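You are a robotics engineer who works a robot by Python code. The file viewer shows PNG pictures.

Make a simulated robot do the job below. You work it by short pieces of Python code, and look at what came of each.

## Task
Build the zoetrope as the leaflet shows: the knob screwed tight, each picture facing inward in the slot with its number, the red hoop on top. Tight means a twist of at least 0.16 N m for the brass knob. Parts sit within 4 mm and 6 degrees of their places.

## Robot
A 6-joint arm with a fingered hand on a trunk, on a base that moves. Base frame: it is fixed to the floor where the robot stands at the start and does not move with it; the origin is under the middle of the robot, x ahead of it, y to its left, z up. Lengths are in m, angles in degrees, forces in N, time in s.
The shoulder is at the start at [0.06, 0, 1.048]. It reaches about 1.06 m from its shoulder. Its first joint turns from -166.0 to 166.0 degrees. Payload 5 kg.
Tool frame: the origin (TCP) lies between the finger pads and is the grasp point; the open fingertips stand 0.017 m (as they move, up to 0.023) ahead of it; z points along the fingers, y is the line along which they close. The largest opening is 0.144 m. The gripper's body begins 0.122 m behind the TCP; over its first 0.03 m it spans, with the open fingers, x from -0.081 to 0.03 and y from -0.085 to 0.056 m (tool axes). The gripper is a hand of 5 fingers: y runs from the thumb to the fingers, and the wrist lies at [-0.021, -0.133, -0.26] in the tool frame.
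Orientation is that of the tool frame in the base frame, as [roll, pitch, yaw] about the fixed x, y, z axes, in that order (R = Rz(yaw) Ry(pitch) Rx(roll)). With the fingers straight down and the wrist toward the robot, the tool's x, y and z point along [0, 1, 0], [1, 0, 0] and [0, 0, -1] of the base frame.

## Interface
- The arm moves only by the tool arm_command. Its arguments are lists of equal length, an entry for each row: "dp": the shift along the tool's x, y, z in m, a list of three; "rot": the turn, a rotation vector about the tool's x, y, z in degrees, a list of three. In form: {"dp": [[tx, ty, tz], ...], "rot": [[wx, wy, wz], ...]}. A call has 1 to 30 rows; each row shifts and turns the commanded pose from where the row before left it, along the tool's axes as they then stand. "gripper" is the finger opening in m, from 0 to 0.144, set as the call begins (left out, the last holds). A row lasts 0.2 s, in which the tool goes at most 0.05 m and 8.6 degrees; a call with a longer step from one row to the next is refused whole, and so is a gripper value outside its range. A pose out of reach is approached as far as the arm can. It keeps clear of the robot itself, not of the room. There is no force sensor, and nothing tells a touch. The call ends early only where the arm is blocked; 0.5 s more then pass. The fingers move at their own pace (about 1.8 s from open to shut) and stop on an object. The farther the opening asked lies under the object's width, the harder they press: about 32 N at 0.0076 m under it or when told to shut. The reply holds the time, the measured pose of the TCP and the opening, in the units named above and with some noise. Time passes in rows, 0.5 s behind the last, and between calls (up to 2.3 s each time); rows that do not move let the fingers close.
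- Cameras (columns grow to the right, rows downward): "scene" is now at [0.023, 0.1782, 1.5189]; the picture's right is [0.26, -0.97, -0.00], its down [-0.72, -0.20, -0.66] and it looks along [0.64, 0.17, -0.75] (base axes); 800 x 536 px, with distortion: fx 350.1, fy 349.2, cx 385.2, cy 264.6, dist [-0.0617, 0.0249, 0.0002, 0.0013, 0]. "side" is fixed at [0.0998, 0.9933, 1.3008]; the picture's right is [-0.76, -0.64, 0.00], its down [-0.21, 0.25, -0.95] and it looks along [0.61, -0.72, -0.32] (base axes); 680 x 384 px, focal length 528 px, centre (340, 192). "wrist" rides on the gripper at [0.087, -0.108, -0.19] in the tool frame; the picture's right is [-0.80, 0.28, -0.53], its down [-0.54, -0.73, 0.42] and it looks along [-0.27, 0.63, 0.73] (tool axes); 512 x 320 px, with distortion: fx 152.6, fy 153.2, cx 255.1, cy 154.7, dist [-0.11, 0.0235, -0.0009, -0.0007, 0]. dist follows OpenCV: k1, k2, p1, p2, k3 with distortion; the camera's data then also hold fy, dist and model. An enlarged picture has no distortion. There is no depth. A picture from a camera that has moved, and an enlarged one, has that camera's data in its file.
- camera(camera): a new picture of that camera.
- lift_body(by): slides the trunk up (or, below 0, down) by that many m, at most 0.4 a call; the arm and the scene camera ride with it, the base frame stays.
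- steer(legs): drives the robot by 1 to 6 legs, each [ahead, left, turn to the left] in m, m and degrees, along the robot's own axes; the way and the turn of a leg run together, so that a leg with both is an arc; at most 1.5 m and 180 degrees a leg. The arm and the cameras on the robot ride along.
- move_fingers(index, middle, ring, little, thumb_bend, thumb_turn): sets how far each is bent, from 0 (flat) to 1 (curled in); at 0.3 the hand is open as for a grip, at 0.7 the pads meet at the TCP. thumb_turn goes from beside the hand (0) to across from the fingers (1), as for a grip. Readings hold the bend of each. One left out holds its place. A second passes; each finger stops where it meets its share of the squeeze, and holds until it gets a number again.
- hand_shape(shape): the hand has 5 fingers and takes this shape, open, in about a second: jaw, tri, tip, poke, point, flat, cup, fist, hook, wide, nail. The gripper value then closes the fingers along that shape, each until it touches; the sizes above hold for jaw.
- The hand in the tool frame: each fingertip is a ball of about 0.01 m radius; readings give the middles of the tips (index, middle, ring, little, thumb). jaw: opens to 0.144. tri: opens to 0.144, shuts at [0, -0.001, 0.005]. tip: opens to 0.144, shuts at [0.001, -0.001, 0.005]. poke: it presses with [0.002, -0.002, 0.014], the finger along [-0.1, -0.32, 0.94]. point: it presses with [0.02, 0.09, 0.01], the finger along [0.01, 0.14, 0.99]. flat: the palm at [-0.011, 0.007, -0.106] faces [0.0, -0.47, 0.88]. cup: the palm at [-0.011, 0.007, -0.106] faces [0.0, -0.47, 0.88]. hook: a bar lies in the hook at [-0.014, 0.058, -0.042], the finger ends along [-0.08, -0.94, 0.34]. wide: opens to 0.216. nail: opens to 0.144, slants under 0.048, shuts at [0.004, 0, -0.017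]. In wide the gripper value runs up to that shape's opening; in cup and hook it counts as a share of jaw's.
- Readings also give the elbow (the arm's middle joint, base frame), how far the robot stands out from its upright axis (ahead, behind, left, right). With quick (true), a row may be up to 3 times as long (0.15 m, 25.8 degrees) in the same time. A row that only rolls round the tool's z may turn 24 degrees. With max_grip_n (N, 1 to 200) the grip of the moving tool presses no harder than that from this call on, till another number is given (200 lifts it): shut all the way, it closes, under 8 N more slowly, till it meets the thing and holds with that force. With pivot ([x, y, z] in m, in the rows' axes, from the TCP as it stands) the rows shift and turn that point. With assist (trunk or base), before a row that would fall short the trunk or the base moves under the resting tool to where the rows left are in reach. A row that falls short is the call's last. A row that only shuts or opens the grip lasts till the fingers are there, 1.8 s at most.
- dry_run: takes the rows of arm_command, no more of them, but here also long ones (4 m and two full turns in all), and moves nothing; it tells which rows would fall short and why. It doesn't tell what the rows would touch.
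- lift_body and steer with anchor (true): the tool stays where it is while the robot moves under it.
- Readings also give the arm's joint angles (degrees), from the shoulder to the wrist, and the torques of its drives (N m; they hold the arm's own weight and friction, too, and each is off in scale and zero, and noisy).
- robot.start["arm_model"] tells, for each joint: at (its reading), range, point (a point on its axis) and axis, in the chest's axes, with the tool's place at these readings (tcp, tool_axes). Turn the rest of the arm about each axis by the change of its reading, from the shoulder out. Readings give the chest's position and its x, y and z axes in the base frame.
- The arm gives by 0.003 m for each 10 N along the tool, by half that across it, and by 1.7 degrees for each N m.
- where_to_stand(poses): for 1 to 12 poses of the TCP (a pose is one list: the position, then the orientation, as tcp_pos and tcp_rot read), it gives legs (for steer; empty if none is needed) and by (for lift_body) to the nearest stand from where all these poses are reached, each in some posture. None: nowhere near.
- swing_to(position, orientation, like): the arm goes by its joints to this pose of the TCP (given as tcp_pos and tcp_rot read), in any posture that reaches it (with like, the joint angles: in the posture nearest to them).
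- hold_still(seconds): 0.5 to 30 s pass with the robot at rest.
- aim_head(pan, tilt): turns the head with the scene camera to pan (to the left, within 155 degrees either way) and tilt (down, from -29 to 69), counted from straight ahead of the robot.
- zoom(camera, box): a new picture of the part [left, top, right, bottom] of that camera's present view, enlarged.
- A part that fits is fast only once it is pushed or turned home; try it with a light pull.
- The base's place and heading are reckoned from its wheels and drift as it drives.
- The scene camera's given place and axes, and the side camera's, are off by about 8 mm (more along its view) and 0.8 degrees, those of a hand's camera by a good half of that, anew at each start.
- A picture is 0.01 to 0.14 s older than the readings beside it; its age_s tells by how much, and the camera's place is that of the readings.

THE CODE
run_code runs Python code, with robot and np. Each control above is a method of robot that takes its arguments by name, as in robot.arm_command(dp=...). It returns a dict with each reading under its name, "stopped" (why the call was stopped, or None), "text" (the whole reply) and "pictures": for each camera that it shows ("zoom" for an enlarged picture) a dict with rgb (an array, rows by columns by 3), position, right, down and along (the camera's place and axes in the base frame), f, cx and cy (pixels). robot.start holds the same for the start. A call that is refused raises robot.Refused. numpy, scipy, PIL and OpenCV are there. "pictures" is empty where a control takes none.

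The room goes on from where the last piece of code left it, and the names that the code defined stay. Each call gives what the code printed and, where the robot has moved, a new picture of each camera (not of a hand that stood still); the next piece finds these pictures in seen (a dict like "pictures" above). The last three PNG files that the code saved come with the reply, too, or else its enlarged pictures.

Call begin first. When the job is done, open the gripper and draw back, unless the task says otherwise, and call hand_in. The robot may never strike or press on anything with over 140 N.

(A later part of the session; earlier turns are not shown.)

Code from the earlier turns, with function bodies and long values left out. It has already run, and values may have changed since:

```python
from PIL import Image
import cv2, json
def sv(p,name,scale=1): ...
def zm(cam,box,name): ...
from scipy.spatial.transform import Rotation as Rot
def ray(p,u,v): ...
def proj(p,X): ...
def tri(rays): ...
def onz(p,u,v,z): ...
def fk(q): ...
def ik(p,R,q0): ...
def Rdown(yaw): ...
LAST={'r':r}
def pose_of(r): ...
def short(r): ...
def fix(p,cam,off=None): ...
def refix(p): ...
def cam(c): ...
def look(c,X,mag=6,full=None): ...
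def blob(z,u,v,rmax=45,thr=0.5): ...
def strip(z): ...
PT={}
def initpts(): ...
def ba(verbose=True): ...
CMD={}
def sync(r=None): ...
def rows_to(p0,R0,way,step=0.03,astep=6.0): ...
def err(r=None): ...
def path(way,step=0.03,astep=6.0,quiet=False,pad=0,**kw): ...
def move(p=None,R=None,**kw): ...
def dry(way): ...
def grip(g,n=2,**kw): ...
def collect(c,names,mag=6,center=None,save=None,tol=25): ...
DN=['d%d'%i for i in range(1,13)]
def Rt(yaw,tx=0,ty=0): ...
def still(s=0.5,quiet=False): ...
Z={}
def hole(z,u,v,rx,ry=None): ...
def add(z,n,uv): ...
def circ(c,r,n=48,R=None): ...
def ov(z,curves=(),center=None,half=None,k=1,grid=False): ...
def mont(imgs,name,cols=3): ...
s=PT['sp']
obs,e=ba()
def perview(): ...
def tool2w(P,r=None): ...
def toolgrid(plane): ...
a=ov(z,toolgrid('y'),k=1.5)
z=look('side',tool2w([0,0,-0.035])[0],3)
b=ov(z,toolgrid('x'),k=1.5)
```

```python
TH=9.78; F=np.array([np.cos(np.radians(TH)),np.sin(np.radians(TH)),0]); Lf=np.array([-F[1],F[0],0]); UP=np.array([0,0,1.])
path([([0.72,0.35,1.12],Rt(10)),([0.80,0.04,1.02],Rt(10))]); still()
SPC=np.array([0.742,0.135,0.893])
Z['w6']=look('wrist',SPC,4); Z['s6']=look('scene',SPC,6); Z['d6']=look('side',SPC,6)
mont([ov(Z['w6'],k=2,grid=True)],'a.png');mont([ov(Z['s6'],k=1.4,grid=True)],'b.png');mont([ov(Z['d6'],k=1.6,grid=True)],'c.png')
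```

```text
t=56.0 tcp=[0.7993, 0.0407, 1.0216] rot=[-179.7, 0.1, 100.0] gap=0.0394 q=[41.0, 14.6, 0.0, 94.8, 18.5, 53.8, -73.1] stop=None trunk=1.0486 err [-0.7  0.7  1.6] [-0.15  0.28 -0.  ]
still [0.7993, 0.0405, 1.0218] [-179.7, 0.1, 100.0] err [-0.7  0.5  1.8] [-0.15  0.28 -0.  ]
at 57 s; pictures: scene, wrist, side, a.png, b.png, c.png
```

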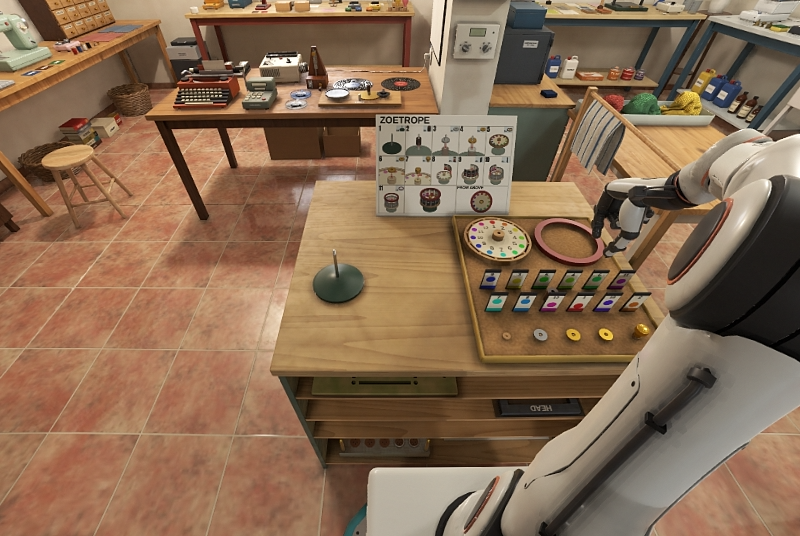

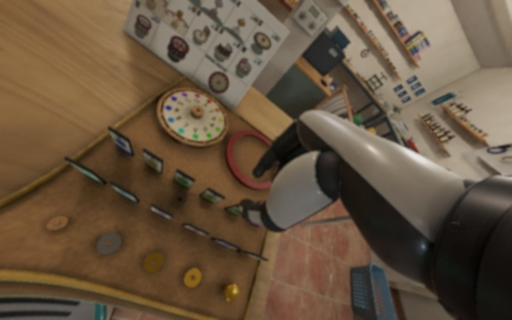

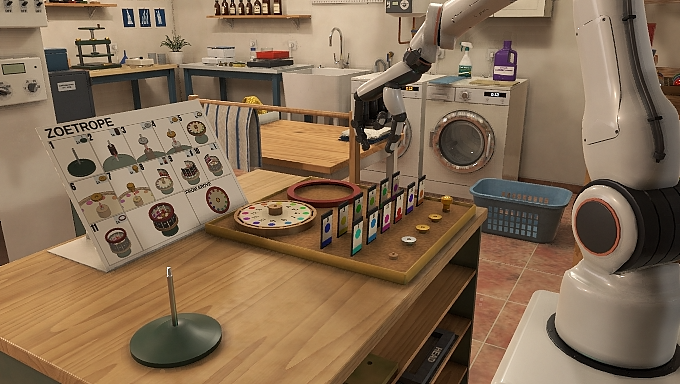

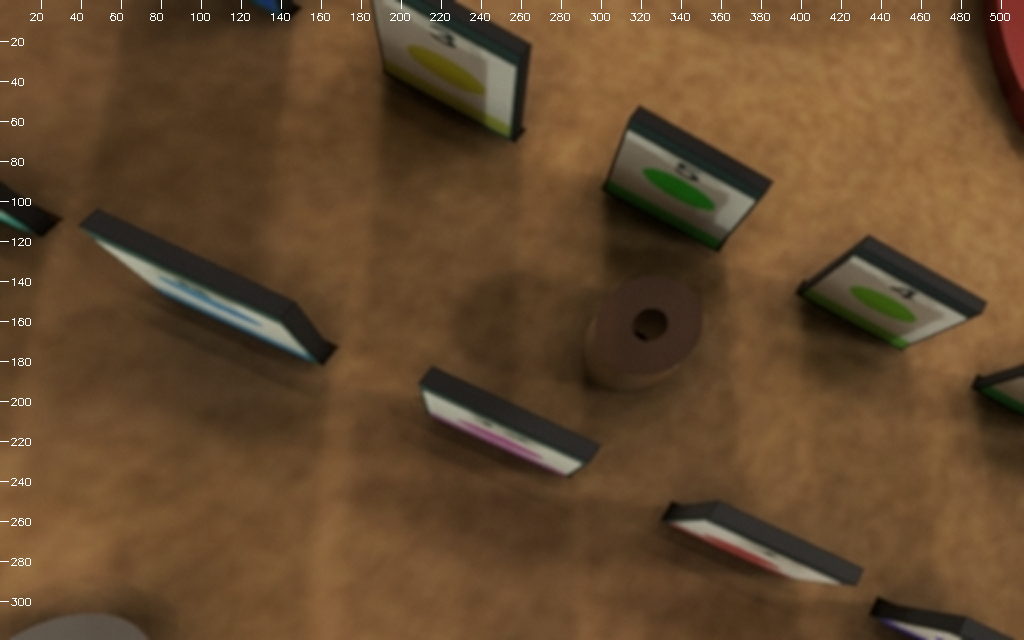

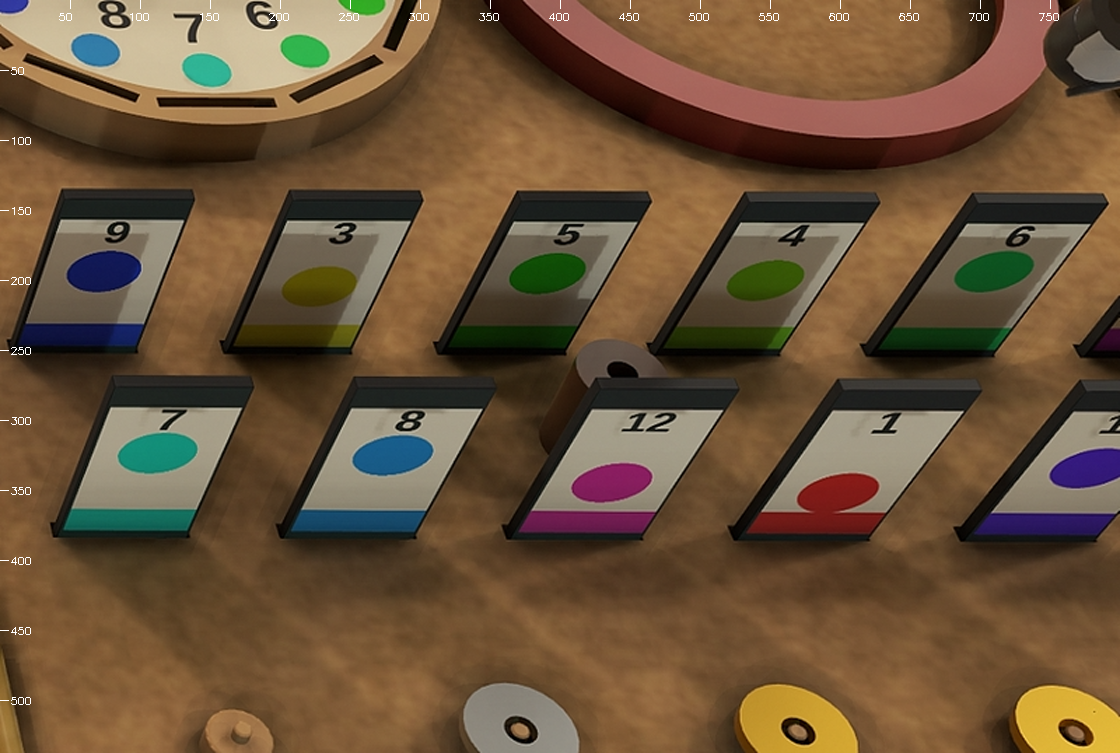

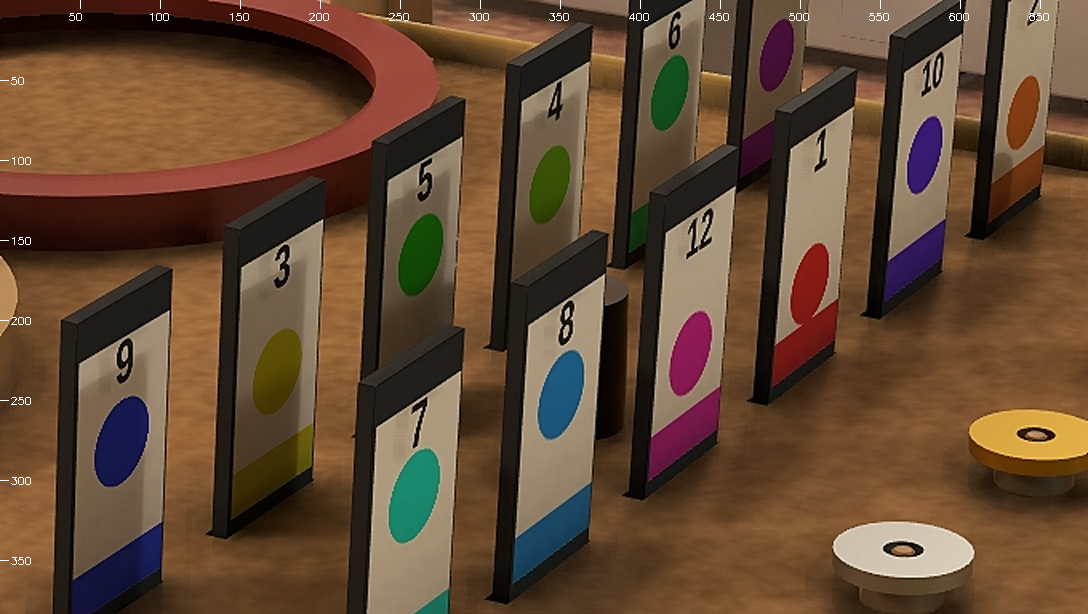

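```python
def px(u,v,k): return ((u+.5)/k-.5,(v+.5)/k-.5)
def T(*a):
    X,e=tri([ray(refix(Z[n] if isinstance(n,str) else n),*uv) for n,uv in a]); return X,np.round(np.array(e)*1000,2)
for nm,a in [('12 TLf',[('s6',px(593,391,1.4)),('d6',px(664,196,1.6)),('w6',px(419,385,2))]),('12 TRf',[('s6',px(739,391,1.4)),('d6',px(738,148,1.6)),('w6',px(590,464,2))]),('12 TLb',[('s6',px(596,378,1.4)),('d6',px(650,193,1.6)),('w6',px(431,366,2))]),('12 base L',[('s6',px(509,538,1.4)),('d6',px(645,498,1.6))]),('5 TLf',[('s6',px(516,202,1.4)),('d6',px(386,145,1.6)),('w6',px(629,120,2))]),('5 TRf',[('s6',px(652,203,1.4)),('d6',px(466,100,1.6)),('w6',px(763,197,2))]),('spacer',[('s6',px(622,372,1.4)),('w6',px(650,324,2))])]:
    X,e=T(*a);print(nm,X.round(4),e,'F,L',round(X@F,4),round(X@Lf,4))
for n in PT:
    if n[0] in 'cw': print(n,round(PT[n]@F,4),round(PT[n]@Lf,4),PT[n][2].round(4))
```

```text
12 TLf [0.7075 0.1389 0.9282] [1.69 1.07 1.01] F,L 0.7208 0.0167
12 TRf [0.714  0.101  0.9285] [0.8  0.56 0.41] F,L 0.7208 -0.0217
12 TLb [0.7112 0.1391 0.9288] [0.49 0.42 0.37] F,L 0.7245 0.0163
12 base L [0.709  0.1402 0.8572] [0.26 0.26] F,L 0.7225 0.0177
5 TLf [0.7763 0.1509 0.9279] [1.15 0.68 0.8 ] F,L 0.7907 0.0168
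5 TRf [0.7823 0.1134 0.9283] [0.32 0.3  0.21] F,L 0.7902 -0.0211
spacer [0.752  0.1127 0.8878] [0.05 0.05] F,L 0.7602 -0.0167
c8 0.7203 0.0648 0.8989
c5 0.7892 -0.0004 0.8981
w1 0.6503 -0.0341 0.8698
w0 0.6501 0.0405 0.8695
c12 0.721 -0.0011 0.8861
c2 0.72 -0.1966 0.8889
w2 0.6504 -0.1086 0.8701
c4 0.7895 -0.0661 0.8954
c10 0.7199 -0.1316 0.8961
at 57 s; pictures: none, as the robot has not moved
```

```python
SPC=np.array([0.752,0.1127,0.8878]); ZT=0.857
C=[circ(SPC,0.0125),circ(SPC,0.0043),circ([*SPC[:2],ZT],0.0125)]
mont([ov(Z['w6'],C,SPC-[0,0,.012],45,4),ov(Z['s6'],C,SPC-[0,0,.012],60,3),ov(Z['d6'],C,SPC-[0,0,.012],90,2)],'a.png')
for yaw in (TH+90,TH-90):
    print(yaw,dry([(SPC+[0,0,0.12],Rt(yaw)),(SPC,Rt(yaw))]))
```

```text
99.78 every row is in reach
fingertips at the last pose, as now bent (base frame): [[0.746, 0.143, 0.882], [0.764, 0.111, 0.955], [0.788, 0.11, 0.966], [0.805, 0.111, 0.975], [0.757, 0.083, 0.884]]
-80.22 every row is in reach
fingertips at the last pose, as now bent (base frame): [[0.757, 0.084, 0.882], [0.739, 0.117, 0.955], [0.715, 0.118, 0.966], [0.698, 0.117, 0.976], [0.746, 0.144, 0.884]]
at 57 s; pictures: scene, wrist, side, a.png
```

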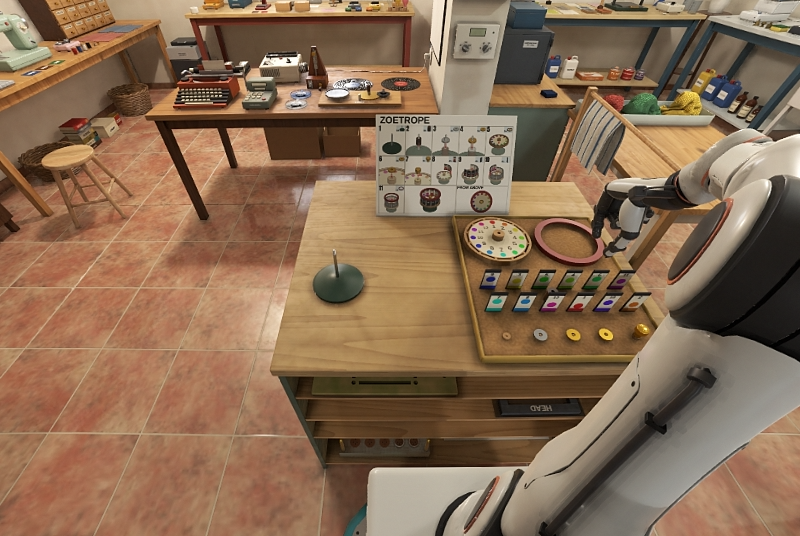

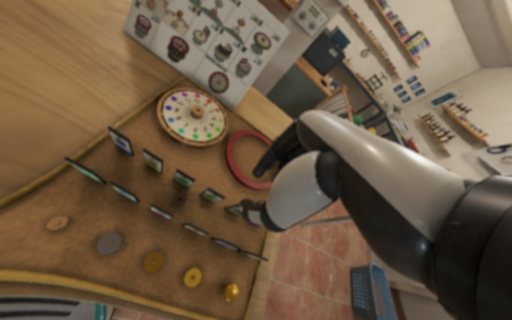

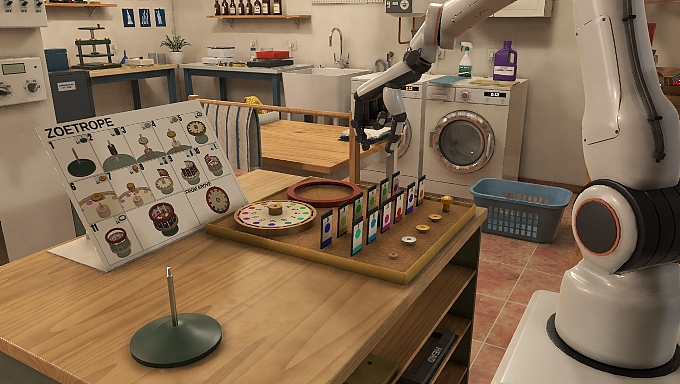

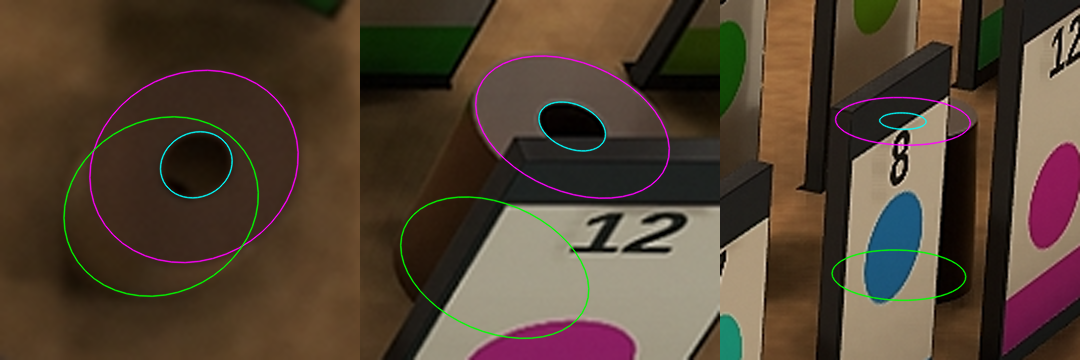

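```python
def fine(p,R,n=3,tol=0.3,atol=0.25,**kw):
    p=np.array(p,float)
    for i in range(n):
        pm,Rm=pose_of(LAST['r']); d=p-pm; dR=R@Rm.T; a=np.degrees(np.linalg.norm(Rot.from_matrix(dR).as_rotvec()))
        if np.linalg.norm(d)*1000<tol and a<atol: break
        move(CMD['p']+d,(dR if a>=atol else np.eye(3))@CMD['R'],quiet=True,pad=1,**kw)
    pm,Rm=pose_of(LAST['r']); print('fine: off',((pm-p)*1000).round(1),np.degrees(Rot.from_matrix(Rm@R.T).as_rotvec()).round(2),'gap',LAST['r']['finger_gap'],'q',LAST['r']['joint angles'])
def go(p,R,n=3,**kw):
    pm,Rm=pose_of(LAST['r'])
    move(p,R,quiet=True,pad=1,**kw); fine(p,R,n)
PIN=np.array([0.0002,-0.001,0.0052])  # pinch point in tool frame
def at(P,R,pin=PIN): return np.array(P,float)-R@pin
def tips(r=None):
    r=r or LAST['r']; return tool2w(np.array(r['fingertips']),r)
Rs=Rt(TH+90,0,-15); G=SPC-[0,0,0.008]
grip(0.044)
print(dry([(at(G+[0,0,0.13],Rs),Rs),(at(G,Rs),Rs)]))
move(at(G+[0,0,0.13],Rs),Rs); go(at(G+[0,0,0.07],Rs),Rs)
print(tips().round(4))
def views(X,cs=('wrist','scene','side'),mags=(4,6,6)):
    return [look(c,X,m) for c,m in zip(cs,mags)]
V=views(SPC+[0,0,0.03]); C=[circ(SPC,0.013),circ(SPC,0.0043)]+[(t[None],2) for t in tips()]
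for z,n,k in zip(V,'abc',(1.6,1,1.2)): mont([ov(z,C,k=k)],n+'.png')
```

```text
grip 0.0436 [-0.0009, 0.0317, 0.0062] [0.0003, -0.0326, 0.0043] [0.57, 0.93, 0.95, 0.96, 0.58, 1.0] err [-0.7  0.5  1.8] [-0.15  0.28 -0.  ]
would fall short: row 5 (row 5: joint 6 at its end (1 is at the shoulder); short by 0.108 m and 2.0 degrees; another posture of the arm reaches the last pose; with assist the robot looks for a place from which the rows are in reach)
fingertips at the last pose, as now bent (base frame): [[0.746, 0.146, 0.879], [0.746, 0.109, 0.953], [0.766, 0.107, 0.97], [0.78, 0.107, 0.983], [0.757, 0.082, 0.882]]
t=60.8 tcp=[0.7513, 0.1143, 1.0157] rot=[-179.9, 14.5, -172.5] gap=0.0436 q=[40.2, 23.8, 0.0, 83.2, 2.6, 107.1, -172.7] stop=None trunk=1.0486 err [0.6 0.8 0.8] [-0.17  0.48 -2.31]
fine: off [1.2 2.2 0.5] [-1.01  0.86 -2.41] gap 0.0436 q [39.6, 26.2, 0.0, 88.0, 6.3, 98.4, -172.5]
[[0.7502 0.1474 0.9491]
 [0.7479 0.1119 1.0228]
 [0.7678 0.1083 1.0393]
 [0.7825 0.1089 1.0523]
 [0.7568 0.0834 0.9517]]
at 65 s; pictures: scene, wrist, side, a.png, b.png, c.png
```

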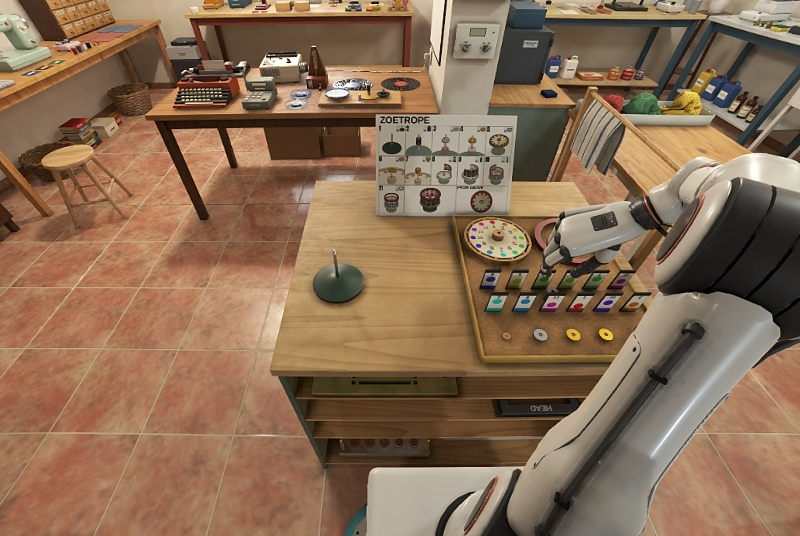

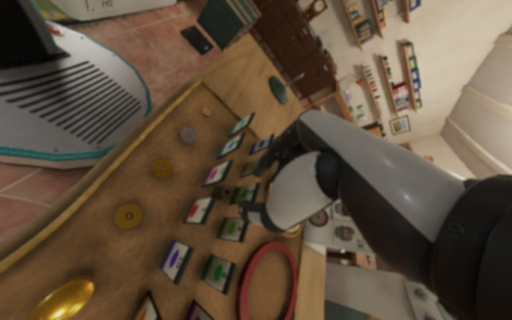

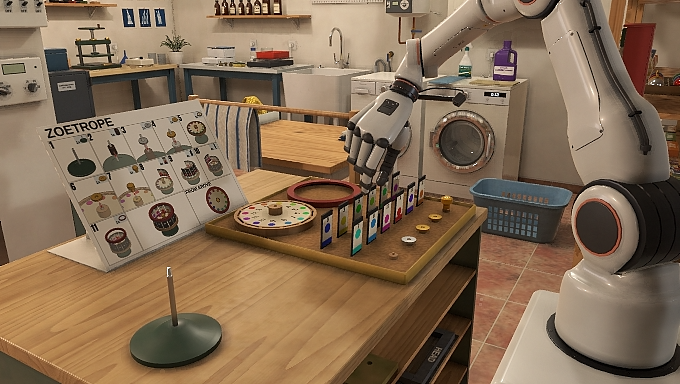

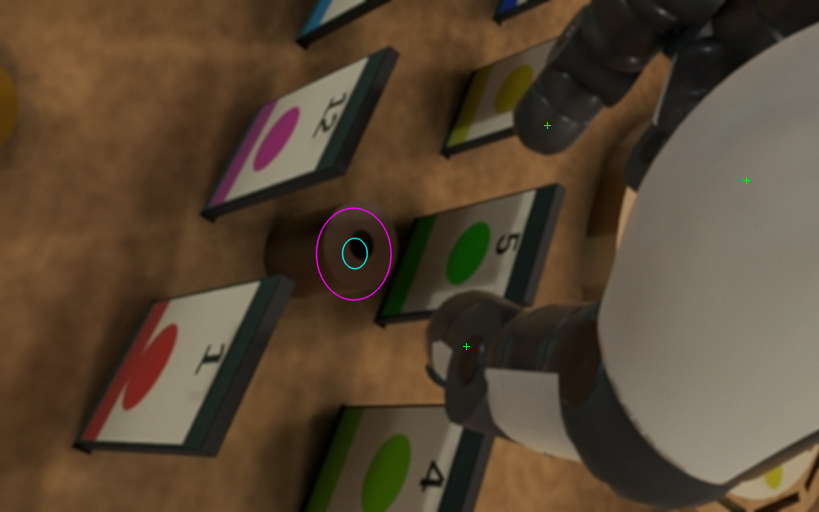

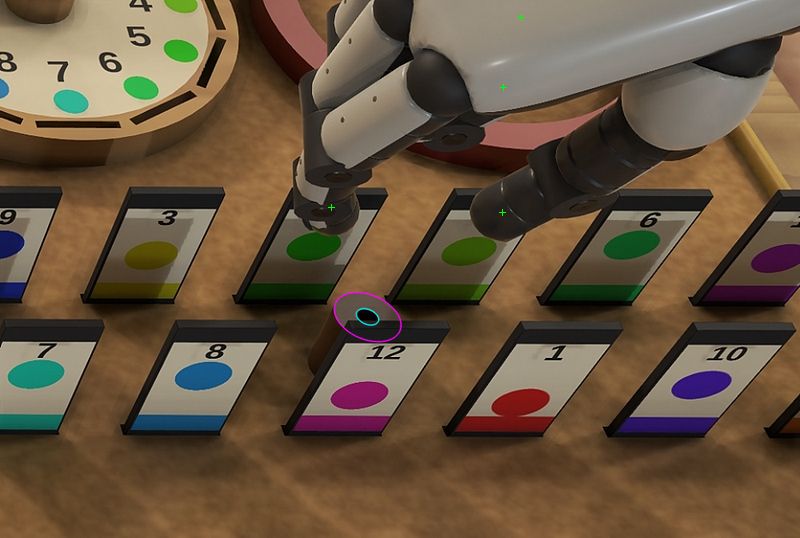

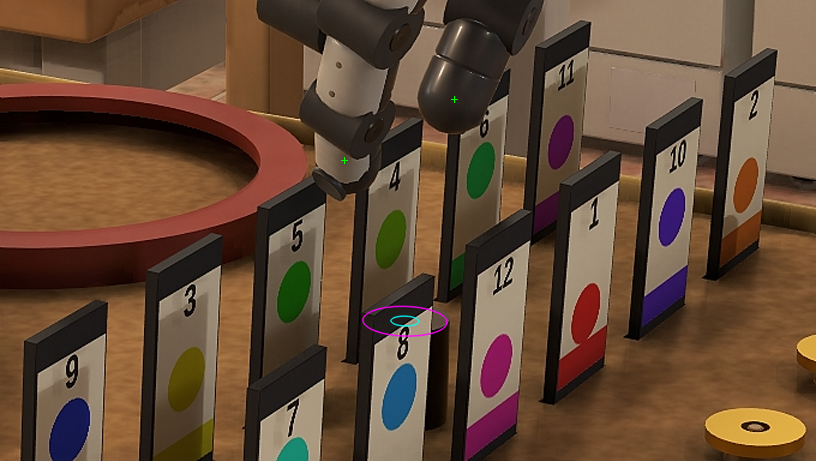

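```python
print(LAST['r']['text'])
sync()
move(CMD['p']+[0,0,0.05],Rt(80,0,-15)); still()
def chestT(r=None):
    r=r or LAST['r']; A=np.array(r['chest axes']).T; return np.array(r['chest position']),A
def ikw(p,R,q0=None):
    c,A=chestT(); q,e=ik(A.T@(np.array(p)-c),A.T@R,q0 if q0 is not None else LAST['r']['joint angles']); return q.round(1),round(e,2)
for yaw,ty in [(TH+90,-15),(TH+90,-12),(TH+85,-12),(TH+90,-8)]:
    for dz in (0,0.06): print(yaw,ty,dz,ikw(G+[0,0,dz],Rt(yaw,0,ty)))
print(ikw(G,Rt(TH-90,0,-10),[10,20,0,90,-60,80,80]))
```

```text
time: 64.7
tcp_pos: [0.7519, 0.1157, 0.9554]
tcp_rot: [-179.1, 14.0, -172.4]
finger_gap: 0.0436
shape: tip
bend: [0.57, 0.93, 0.95, 0.96, 0.58, 1.0]
fingertips: [[-0.0009, 0.0317, 0.0062], [-0.012, -0.0043, -0.0664], [-0.0346, -0.0107, -0.0777], [-0.052, -0.0122, -0.0867], [0.0003, -0.0326, 0.0043]]
joint angles: [39.6, 26.2, 0.0, 88.0, 6.3, 98.4, -172.5]
joint torques: [0.13, -27.7, 1.52, -11.54, 1.94, 1.75, 0.3]
elbow: [0.3859, 0.1727, 1.3511]
out of reach, approached as far as the arm can: row 1 (row 1: joint 6 at its end (1 is at the shoulder); short by 0.004 m and 2.0 degrees)
joints allow a turn about the tool's z of: [110.0, 0.0]
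trunk travel left (down, up): [-0.457, 0.133]
robot x, y, heading: [0.1598, 0.2548, 10.1]
stands out: [0.622, 0.319, 0.319, 0.439]
chest position: [0.1603, 0.2577, 1.0486]
chest axes: [[0.9844, 0.1761, -0.0009], [-0.1761, 0.9844, 0.0005], [0.001, -0.0003, 1.0]]
head pan, tilt: [0.0, 45.0]
t=66.3 tcp=[0.7524, 0.116, 1.0052] rot=[-180.0, 14.9, 169.9] gap=0.0436 q=[40.9, 17.0, 0.0, 94.1, 14.7, 89.2, -155.1] stop=None trunk=1.0485 err [ 0.6  0.5 -0.1] [ 0.02  0.1  -0.1 ]
still [0.7524, 0.116, 1.005] [-180.0, 14.9, 170.0] err [ 0.6  0.5 -0.3] [ 0.02  0.1  -0.  ]
99.78 -15 0 (array([  38.9,   31.7,    0. ,   90.6,    9.7,   89.4, -172. ]), np.float64(11.62))
99.78 -15 0.06 (array([  39.2,   27.7,    0. ,   87.9,    6.4,   96.7, -172. ]), np.float64(9.27))
99.78 -12 0 (array([  38.7,   33.4,    0. ,   88. ,    7.2,   92.7, -172. ]), np.float64(6.29))
99.78 -12 0.06 (array([  38.9,   29.5,    0. ,   85.2,    3.7,  100.2, -172. ]), np.float64(4.68))
94.78 -12 0 (array([  39.8,   32.2,    0. ,   90.4,   11. ,   90. , -170.7]), np.float64(0.0))
94.78 -12 0.06 (array([  39.8,   28.2,    0. ,   87.6,    7.1,   97.2, -169.5]), np.float64(0.0))
99.78 -8 0 (array([  38.3,   35.8,    0. ,   84.3,    3.6,   97.5, -171.9]), np.float64(0.0))
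99.78 -8 0.06 (array([  38.3,   32.1,    0. ,   81.2,   -0.2,  105.1, -171.7]), np.float64(0.0))
(array([ 12.3,  24.6,   0. , 102.2, -64.7,  73.6,  78.6]), np.float64(0.0))
at 67 s; pictures: scene, wrist, side
```

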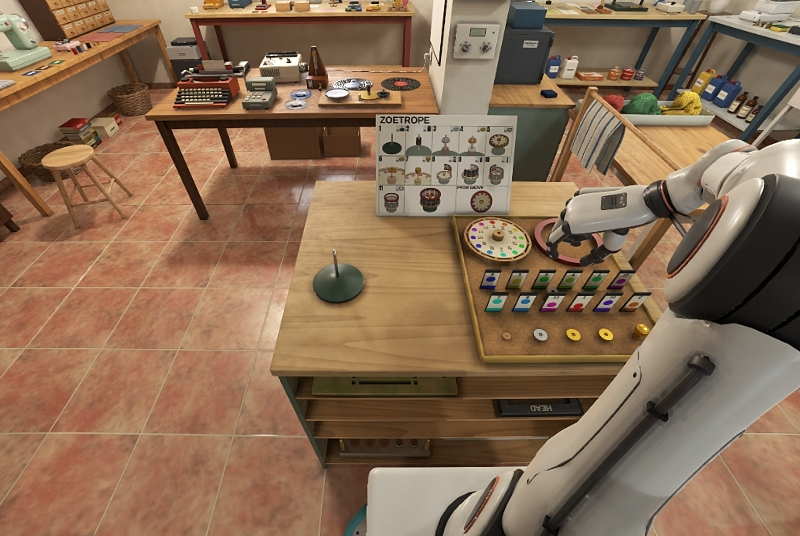

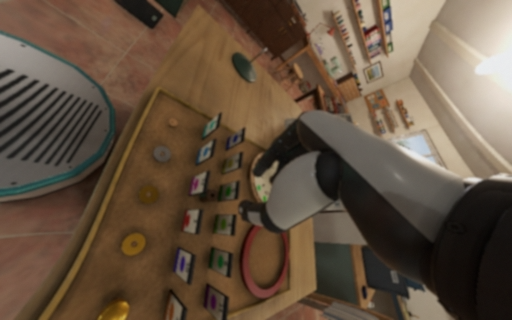

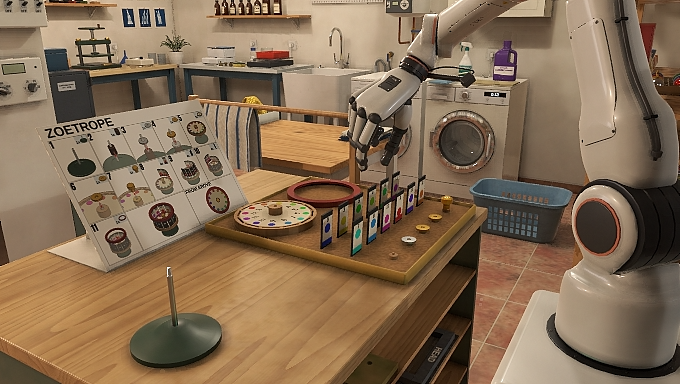

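```python
def safe(way,**kw):
    t=dry(way)
    if not t.startswith('every row'): print(t); raise RuntimeError('not in reach')
    return path(way,**kw)
V=views(SPC,('wrist',),(5,)); Z['w7']=V[0]
Rs=Rt(TH-90,0,-10)
P=at(G+[0,0,0.13],Rs)
safe([(P,Rt(10)),(P,Rs)]); still()
Z['w8']=look('wrist',SPC,5)
go(at(G+[0,0,0.065],Rs),Rs); still()
V=views(SPC+[0,0,0.03]); Z['w9']=V[0]; C=[circ(SPC,0.013),circ(SPC,0.0043)]+[(t[None],2) for t in tips()]
mont([ov(Z[k],C[:2],SPC,40,4,True) for k in ('w7','w8','w9')],'a.png')
mont([ov(V[0],C,k=1.6)],'b.png'); mont([ov(V[1],C),ov(V[2],C)],'c.png')
```

```text
t=72.9 tcp=[0.7535, 0.112, 1.0139] rot=[-179.6, 9.8, 9.8] gap=0.0436 q=[12.5, 15.9, 0.0, 93.8, -65.7, 89.4, 60.5] stop=None trunk=1.0486 err [ 0.6  0.2 -1.1] [ 0.42 -0.13 -0.05]
still [0.7536, 0.112, 1.014] [-179.6, 10.0, 10.0] err [ 0.7  0.2 -1. ] [0.39 0.07 0.15]
fine: off [-0.2  0.3  0.2] [-0.23  0.16  0.06] gap 0.0436 q [12.4, 19.1, 0.0, 99.1, -65.0, 81.3, 69.5]
still [0.7526, 0.1121, 0.9501] [179.8, 10.2, 9.8] err [1.1 1.5 0.3] [-0.07  0.39  0.26]
at 77 s; pictures: scene, wrist, side, a.png, b.png, c.png
```

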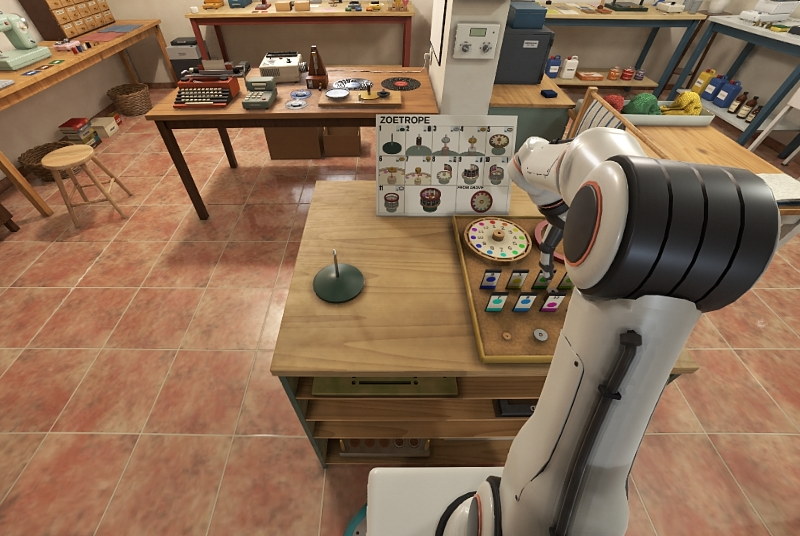

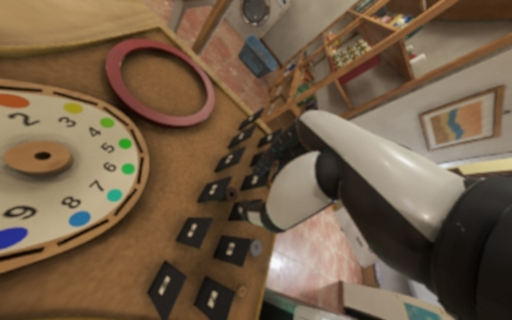

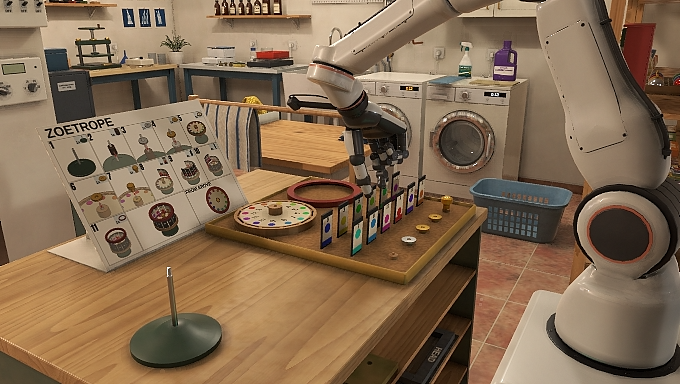

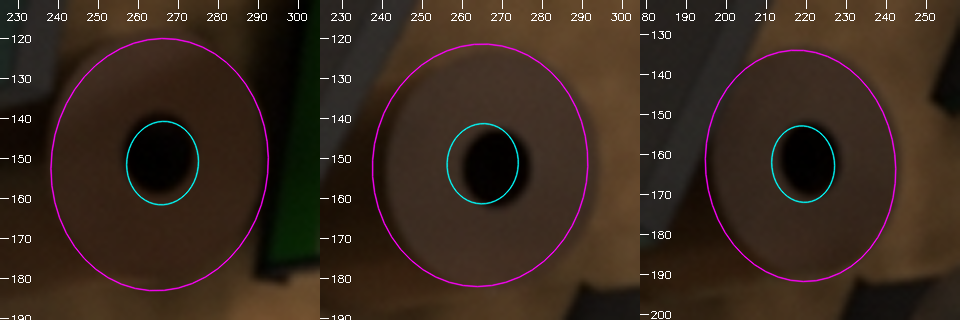

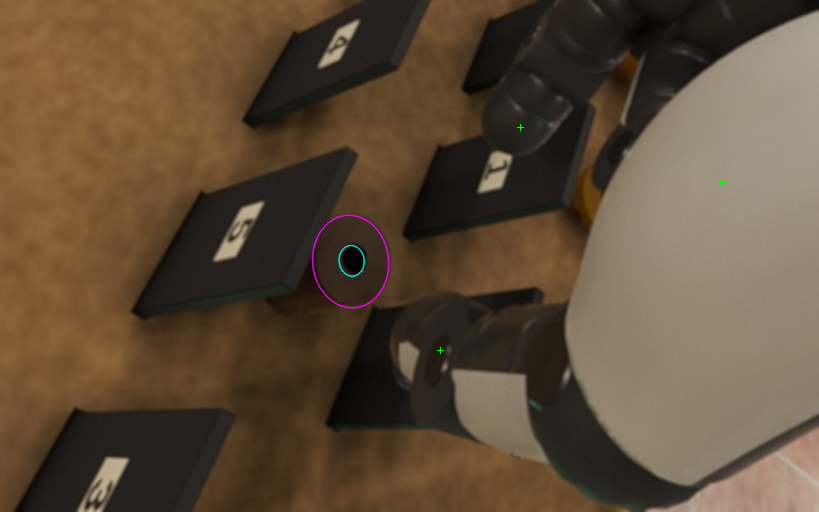

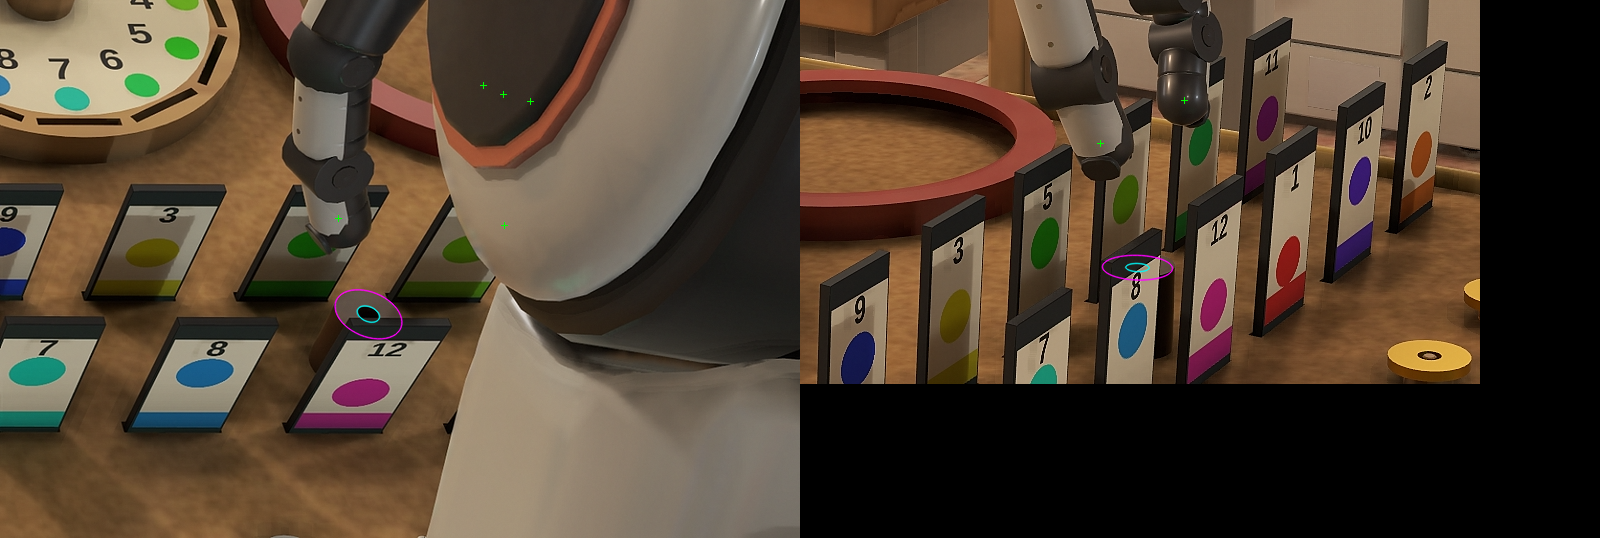

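```python
def rel(d,R=None,**kw):
    kw.setdefault('quiet',True); return move(CMD['p']+np.array(d,float),R,**kw)
G=np.array([0.7517,0.1127,0.880])
rel([0,0,-0.05],step=0.012); fine(at(G+[0,0,0.013],Rs),Rs)
V=views(SPC+[0,0,0.025]); C=[circ(SPC,0.013),circ(SPC,0.0043)]+[(t[None],2) for t in tips()]
mont([ov(V[0],C,k=1.6)],'a.png'); mont([ov(V[1],C)],'b.png');mont([ov(V[2],C,k=1.4)],'c.png')
```

```text
fine: off [-0.2 -1.3  0.4] [-0.14 -0.33  0.05] gap 0.0436 q [12.5, 22.5, 0.0, 102.0, -64.7, 75.1, 76.5]
at 80 s; pictures: scene, wrist, side, a.png, b.png, c.png
```

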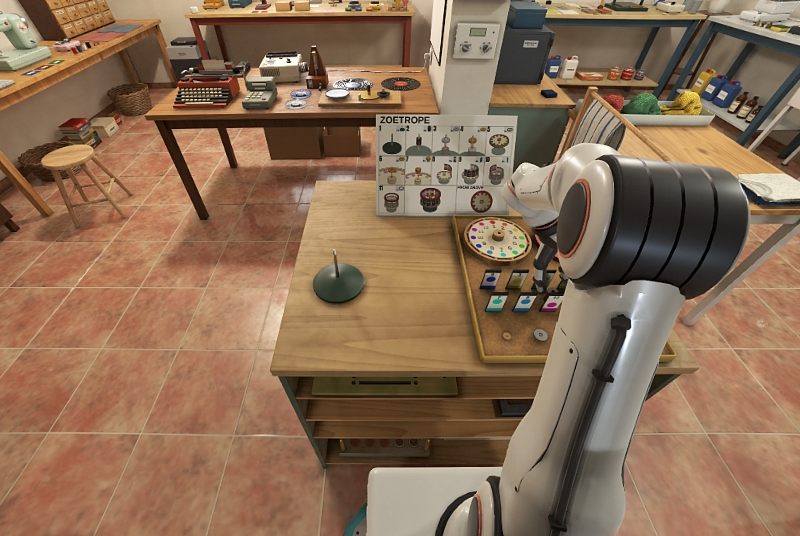

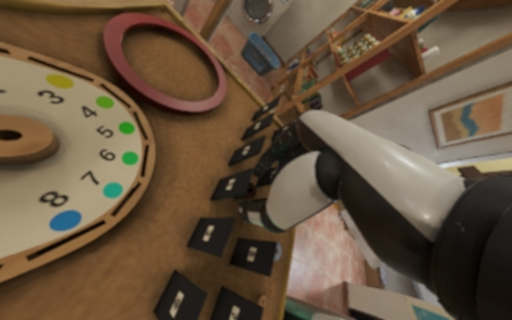

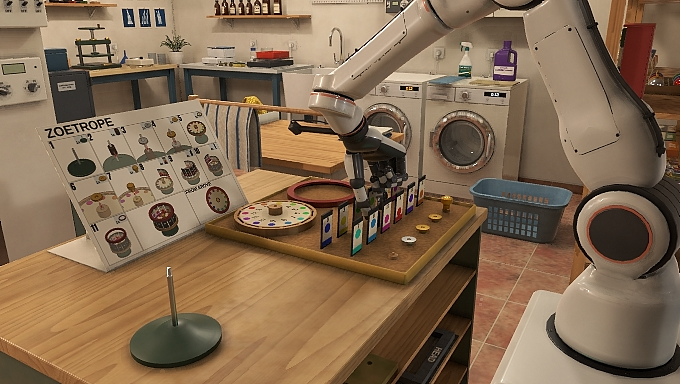

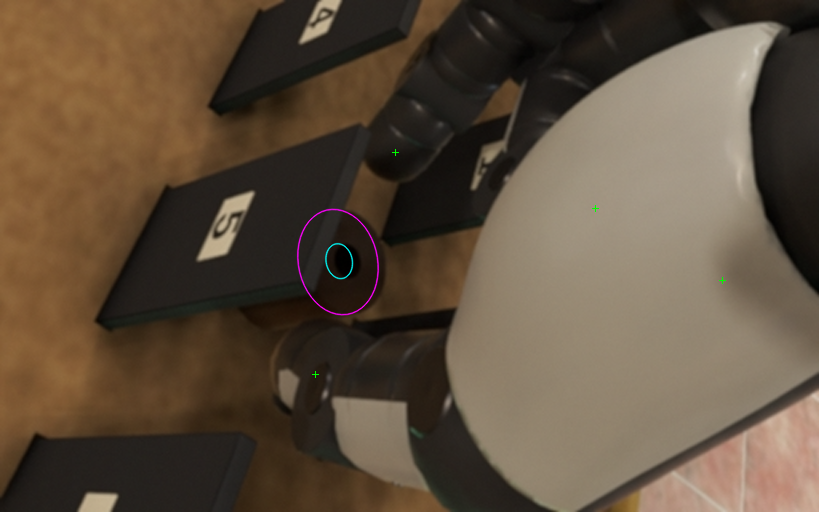

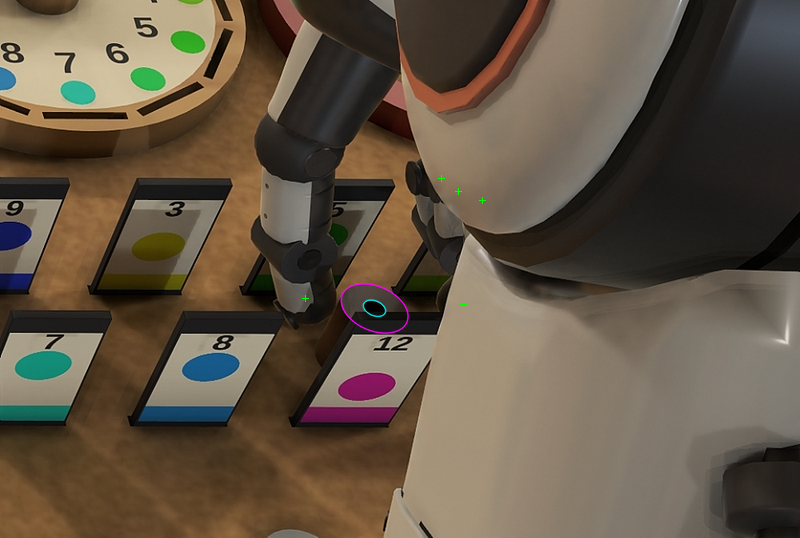

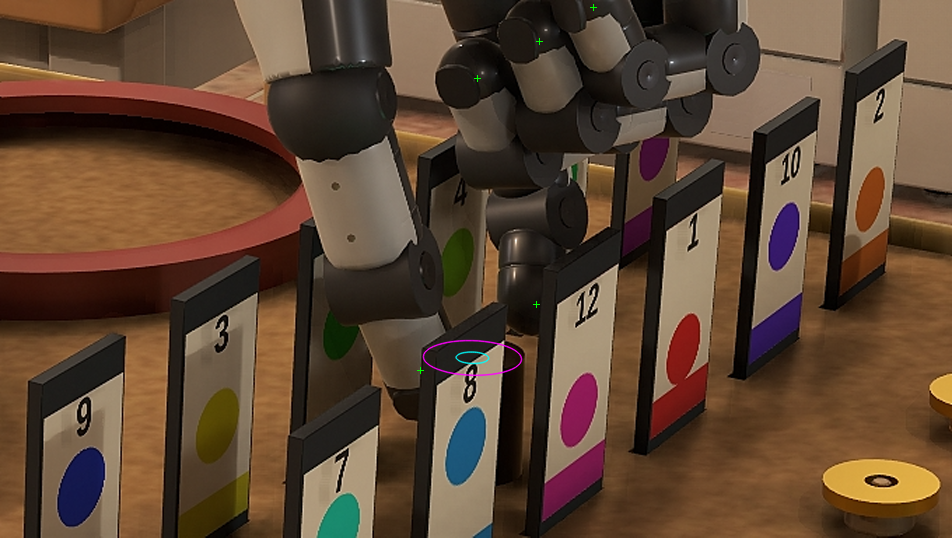

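```python
def fine(p,R,n=3,tol=0.4,atol=0.6,gain=0.8,**kw):
    p=np.array(p,float)
    for i in range(n):
        pm,Rm=pose_of(LAST['r']); d=p-pm; dR=R@Rm.T; a=np.degrees(np.linalg.norm(Rot.from_matrix(dR).as_rotvec()))
        if np.linalg.norm(d)*1000<tol and a<atol: break
        move(CMD['p']+gain*d,(dR if a>=atol else np.eye(3))@CMD['R'],quiet=True,pad=1,**kw)
    pm,Rm=pose_of(LAST['r']); print('fine: off',((pm-p)*1000).round(1),np.degrees(Rot.from_matrix(Rm@R.T).as_rotvec()).round(2),'gap',LAST['r']['finger_gap'],'q',LAST['r']['joint angles'])
G=np.array([0.7517,0.1127,0.880])-0.0008*F
pm,_=pose_of(LAST['r']); rel(at(G,Rs)-pm,step=0.006); fine(at(G,Rs),Rs,2)
r=grip(0.0,n=8,max_grip_n=8); print(r['text'])
V=views(SPC+[0,0,0.025]); a=ov(V[0],[],SPC,(120,100),2)
rel([0,0,0.015],step=0.005); rel([0,0,0.075],step=0.015); r=still(); print(r['finger_gap'])
X=tool2w(PIN)[0]; V=views(X)
mont([a,ov(V[0],[],X,(120,100),2)],'a.png'); mont([ov(V[1],[])],'b.png');mont([ov(V[2],[],k=1.4)],'c.png')
```

```text
fine: off [ 0.9  0.3 -1.3] [-0.14 -0.33  0.05] gap 0.0436 q [12.4, 23.7, 0.0, 102.6, -64.8, 73.7, 78.4]
grip 0.0188 [0.0011, 0.0189, 0.0064] [0.0011, -0.0218, 0.0038] [0.64, 1.0, 1.0, 1.0, 0.64, 1.0] err [ 1.6  0.5 -0.5] [-0.08 -0.12  0.34]
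time: 84.4
tcp_pos: [0.7527, 0.1119, 0.8839]
tcp_rot: [179.8, 9.7, 9.8]
finger_gap: 0.0188
shape: tip
bend: [0.64, 1.0, 1.0, 1.0, 0.64, 1.0]
fingertips: [[0.0011, 0.0189, 0.0064], [-0.012, -0.0038, -0.0843], [-0.0339, -0.007, -0.0938], [-0.0517, -0.0082, -0.1002], [0.0011, -0.0218, 0.0038]]
joint angles: [12.4, 23.7, 0.0, 102.6, -64.8, 73.7, 78.4]
joint torques: [0.22, -26.3, 1.49, -11.6, -2.14, -0.02, 0.23]
elbow: [0.3942, 0.2625, 1.3559]
joints allow a turn about the tool's z of: [100.0, -60.0]
trunk travel left (down, up): [-0.457, 0.133]
robot x, y, heading: [0.1598, 0.2549, 10.1]
stands out: [0.697, 0.319, 0.319, 0.319]
chest position: [0.1604, 0.2582, 1.0486]
chest axes: [[0.9844, 0.1761, -0.0011], [-0.1761, 0.9844, 0.0001], [0.0011, 0.0001, 1.0]]
head pan, tilt: [0.0, 45.0]
still [0.7525, 0.1117, 0.9757] [179.8, 9.9, 9.8] err [1.4 0.3 1.3] [-0.11  0.08  0.34]
0.0188
at 87 s; pictures: scene, wrist, side, a.png, b.png, c.png
```

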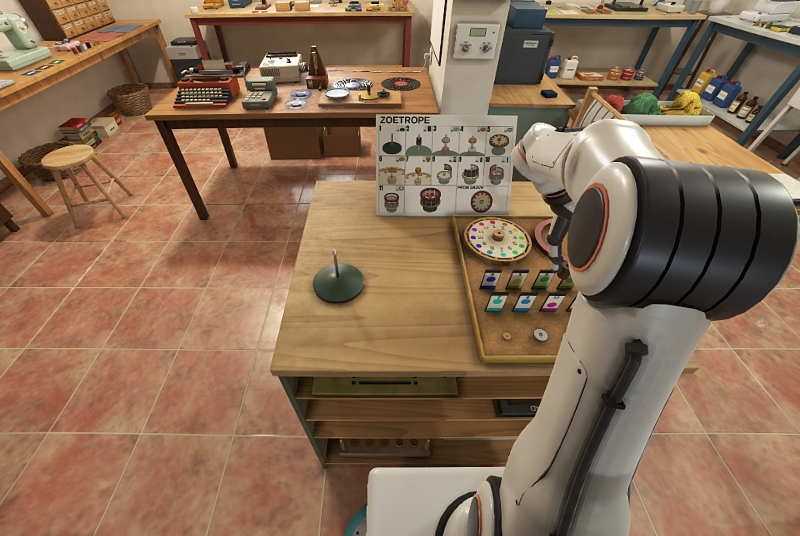

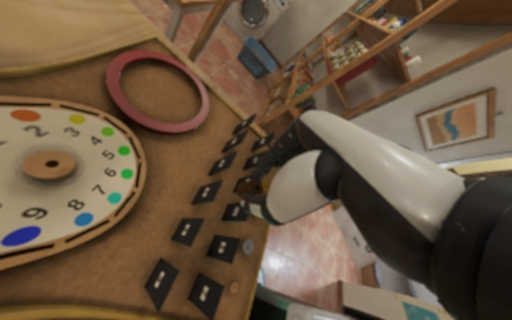

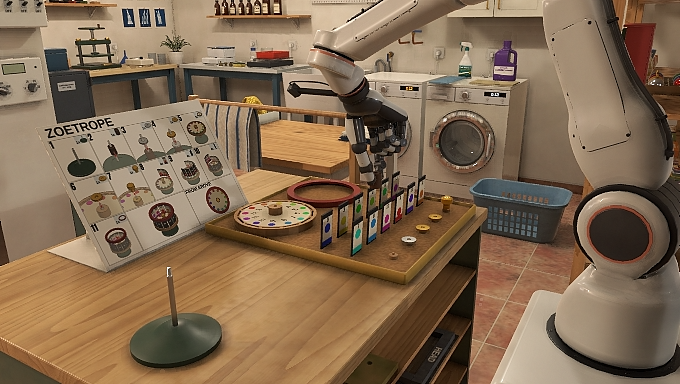

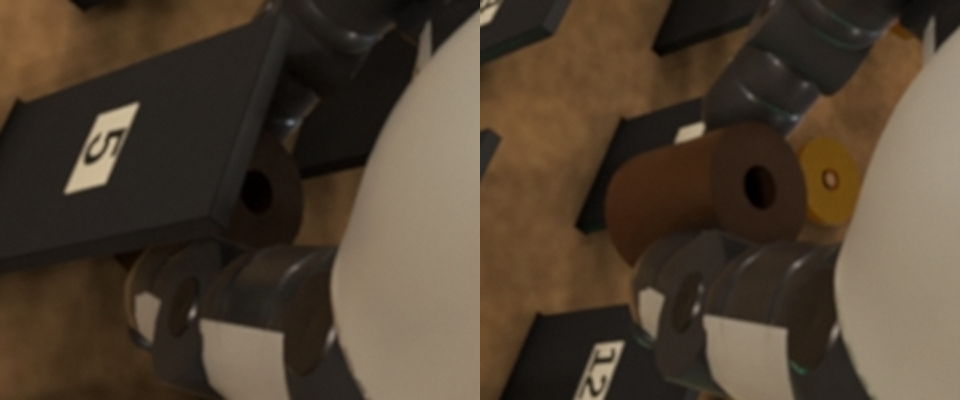

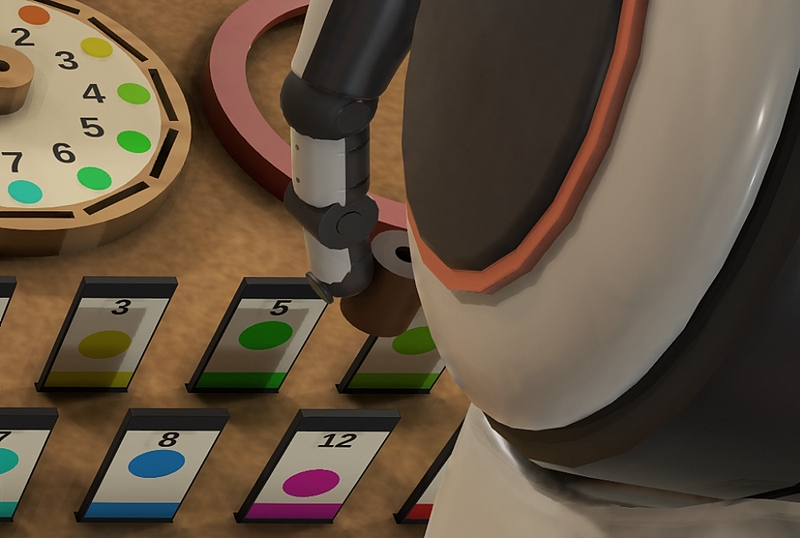

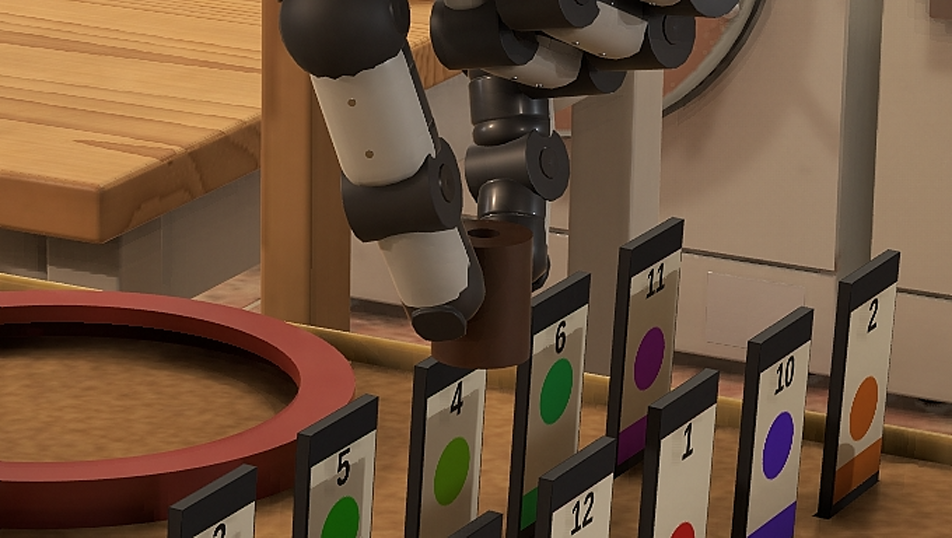

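```python
SP=PT['sp'].copy()
Rp=Rt(65,0,-10)
safe([(CMD['p']+[0,0,0.06],CMD['R']),([0.74,0.35,1.04],Rt(-10,0,-10)),(at(SP+[0,0,0.07],Rp),Rp)])
go(at(SP+[0,0,0.034],Rp),Rp); still()
X=tool2w(PIN)[0]; V=views(X-[0,0,0.016],mags=(6,6,6))
top=X+[0,0,0.009]; bot=top-[0,0,0.032]
C=[circ(top,0.0125),circ(top,0.0043),circ(bot,0.0125),circ(SP,0.0025)]
mont([ov(V[0],C,X-[0,0,0.016],(130,110),4,True)],'a.png');mont([ov(V[1],C,X-[0,0,0.016],(90,90),5,True)],'b.png');mont([ov(V[2],C,X-[0,0,0.016],(130,150),3,True)],'c.png')
```

```text
t=93.8 tcp=[0.7226, 0.6409, 1.0379] rot=[179.8, 10.1, 155.2] gap=0.019 q=[-21.3, 9.2, 0.0, 99.2, 10.3, 42.9, -61.5] stop=None trunk=1.0475 err [-1.4 -0.6  1.6] [ 0.14 -0.17  0.23]
fine: off [0.3 0.6 0.3] [-0.05  0.13  0.08] gap 0.019 q [-21.3, 11.3, 0.0, 102.0, 14.1, 37.9, -63.0]
still [0.7243, 0.6421, 1.0006] [-179.9, 9.9, 155.1] err [-1.4 -0.7  1.9] [-0.05  0.13  0.08]
at 97 s; pictures: scene, wrist, side, a.png, b.png, c.png
```

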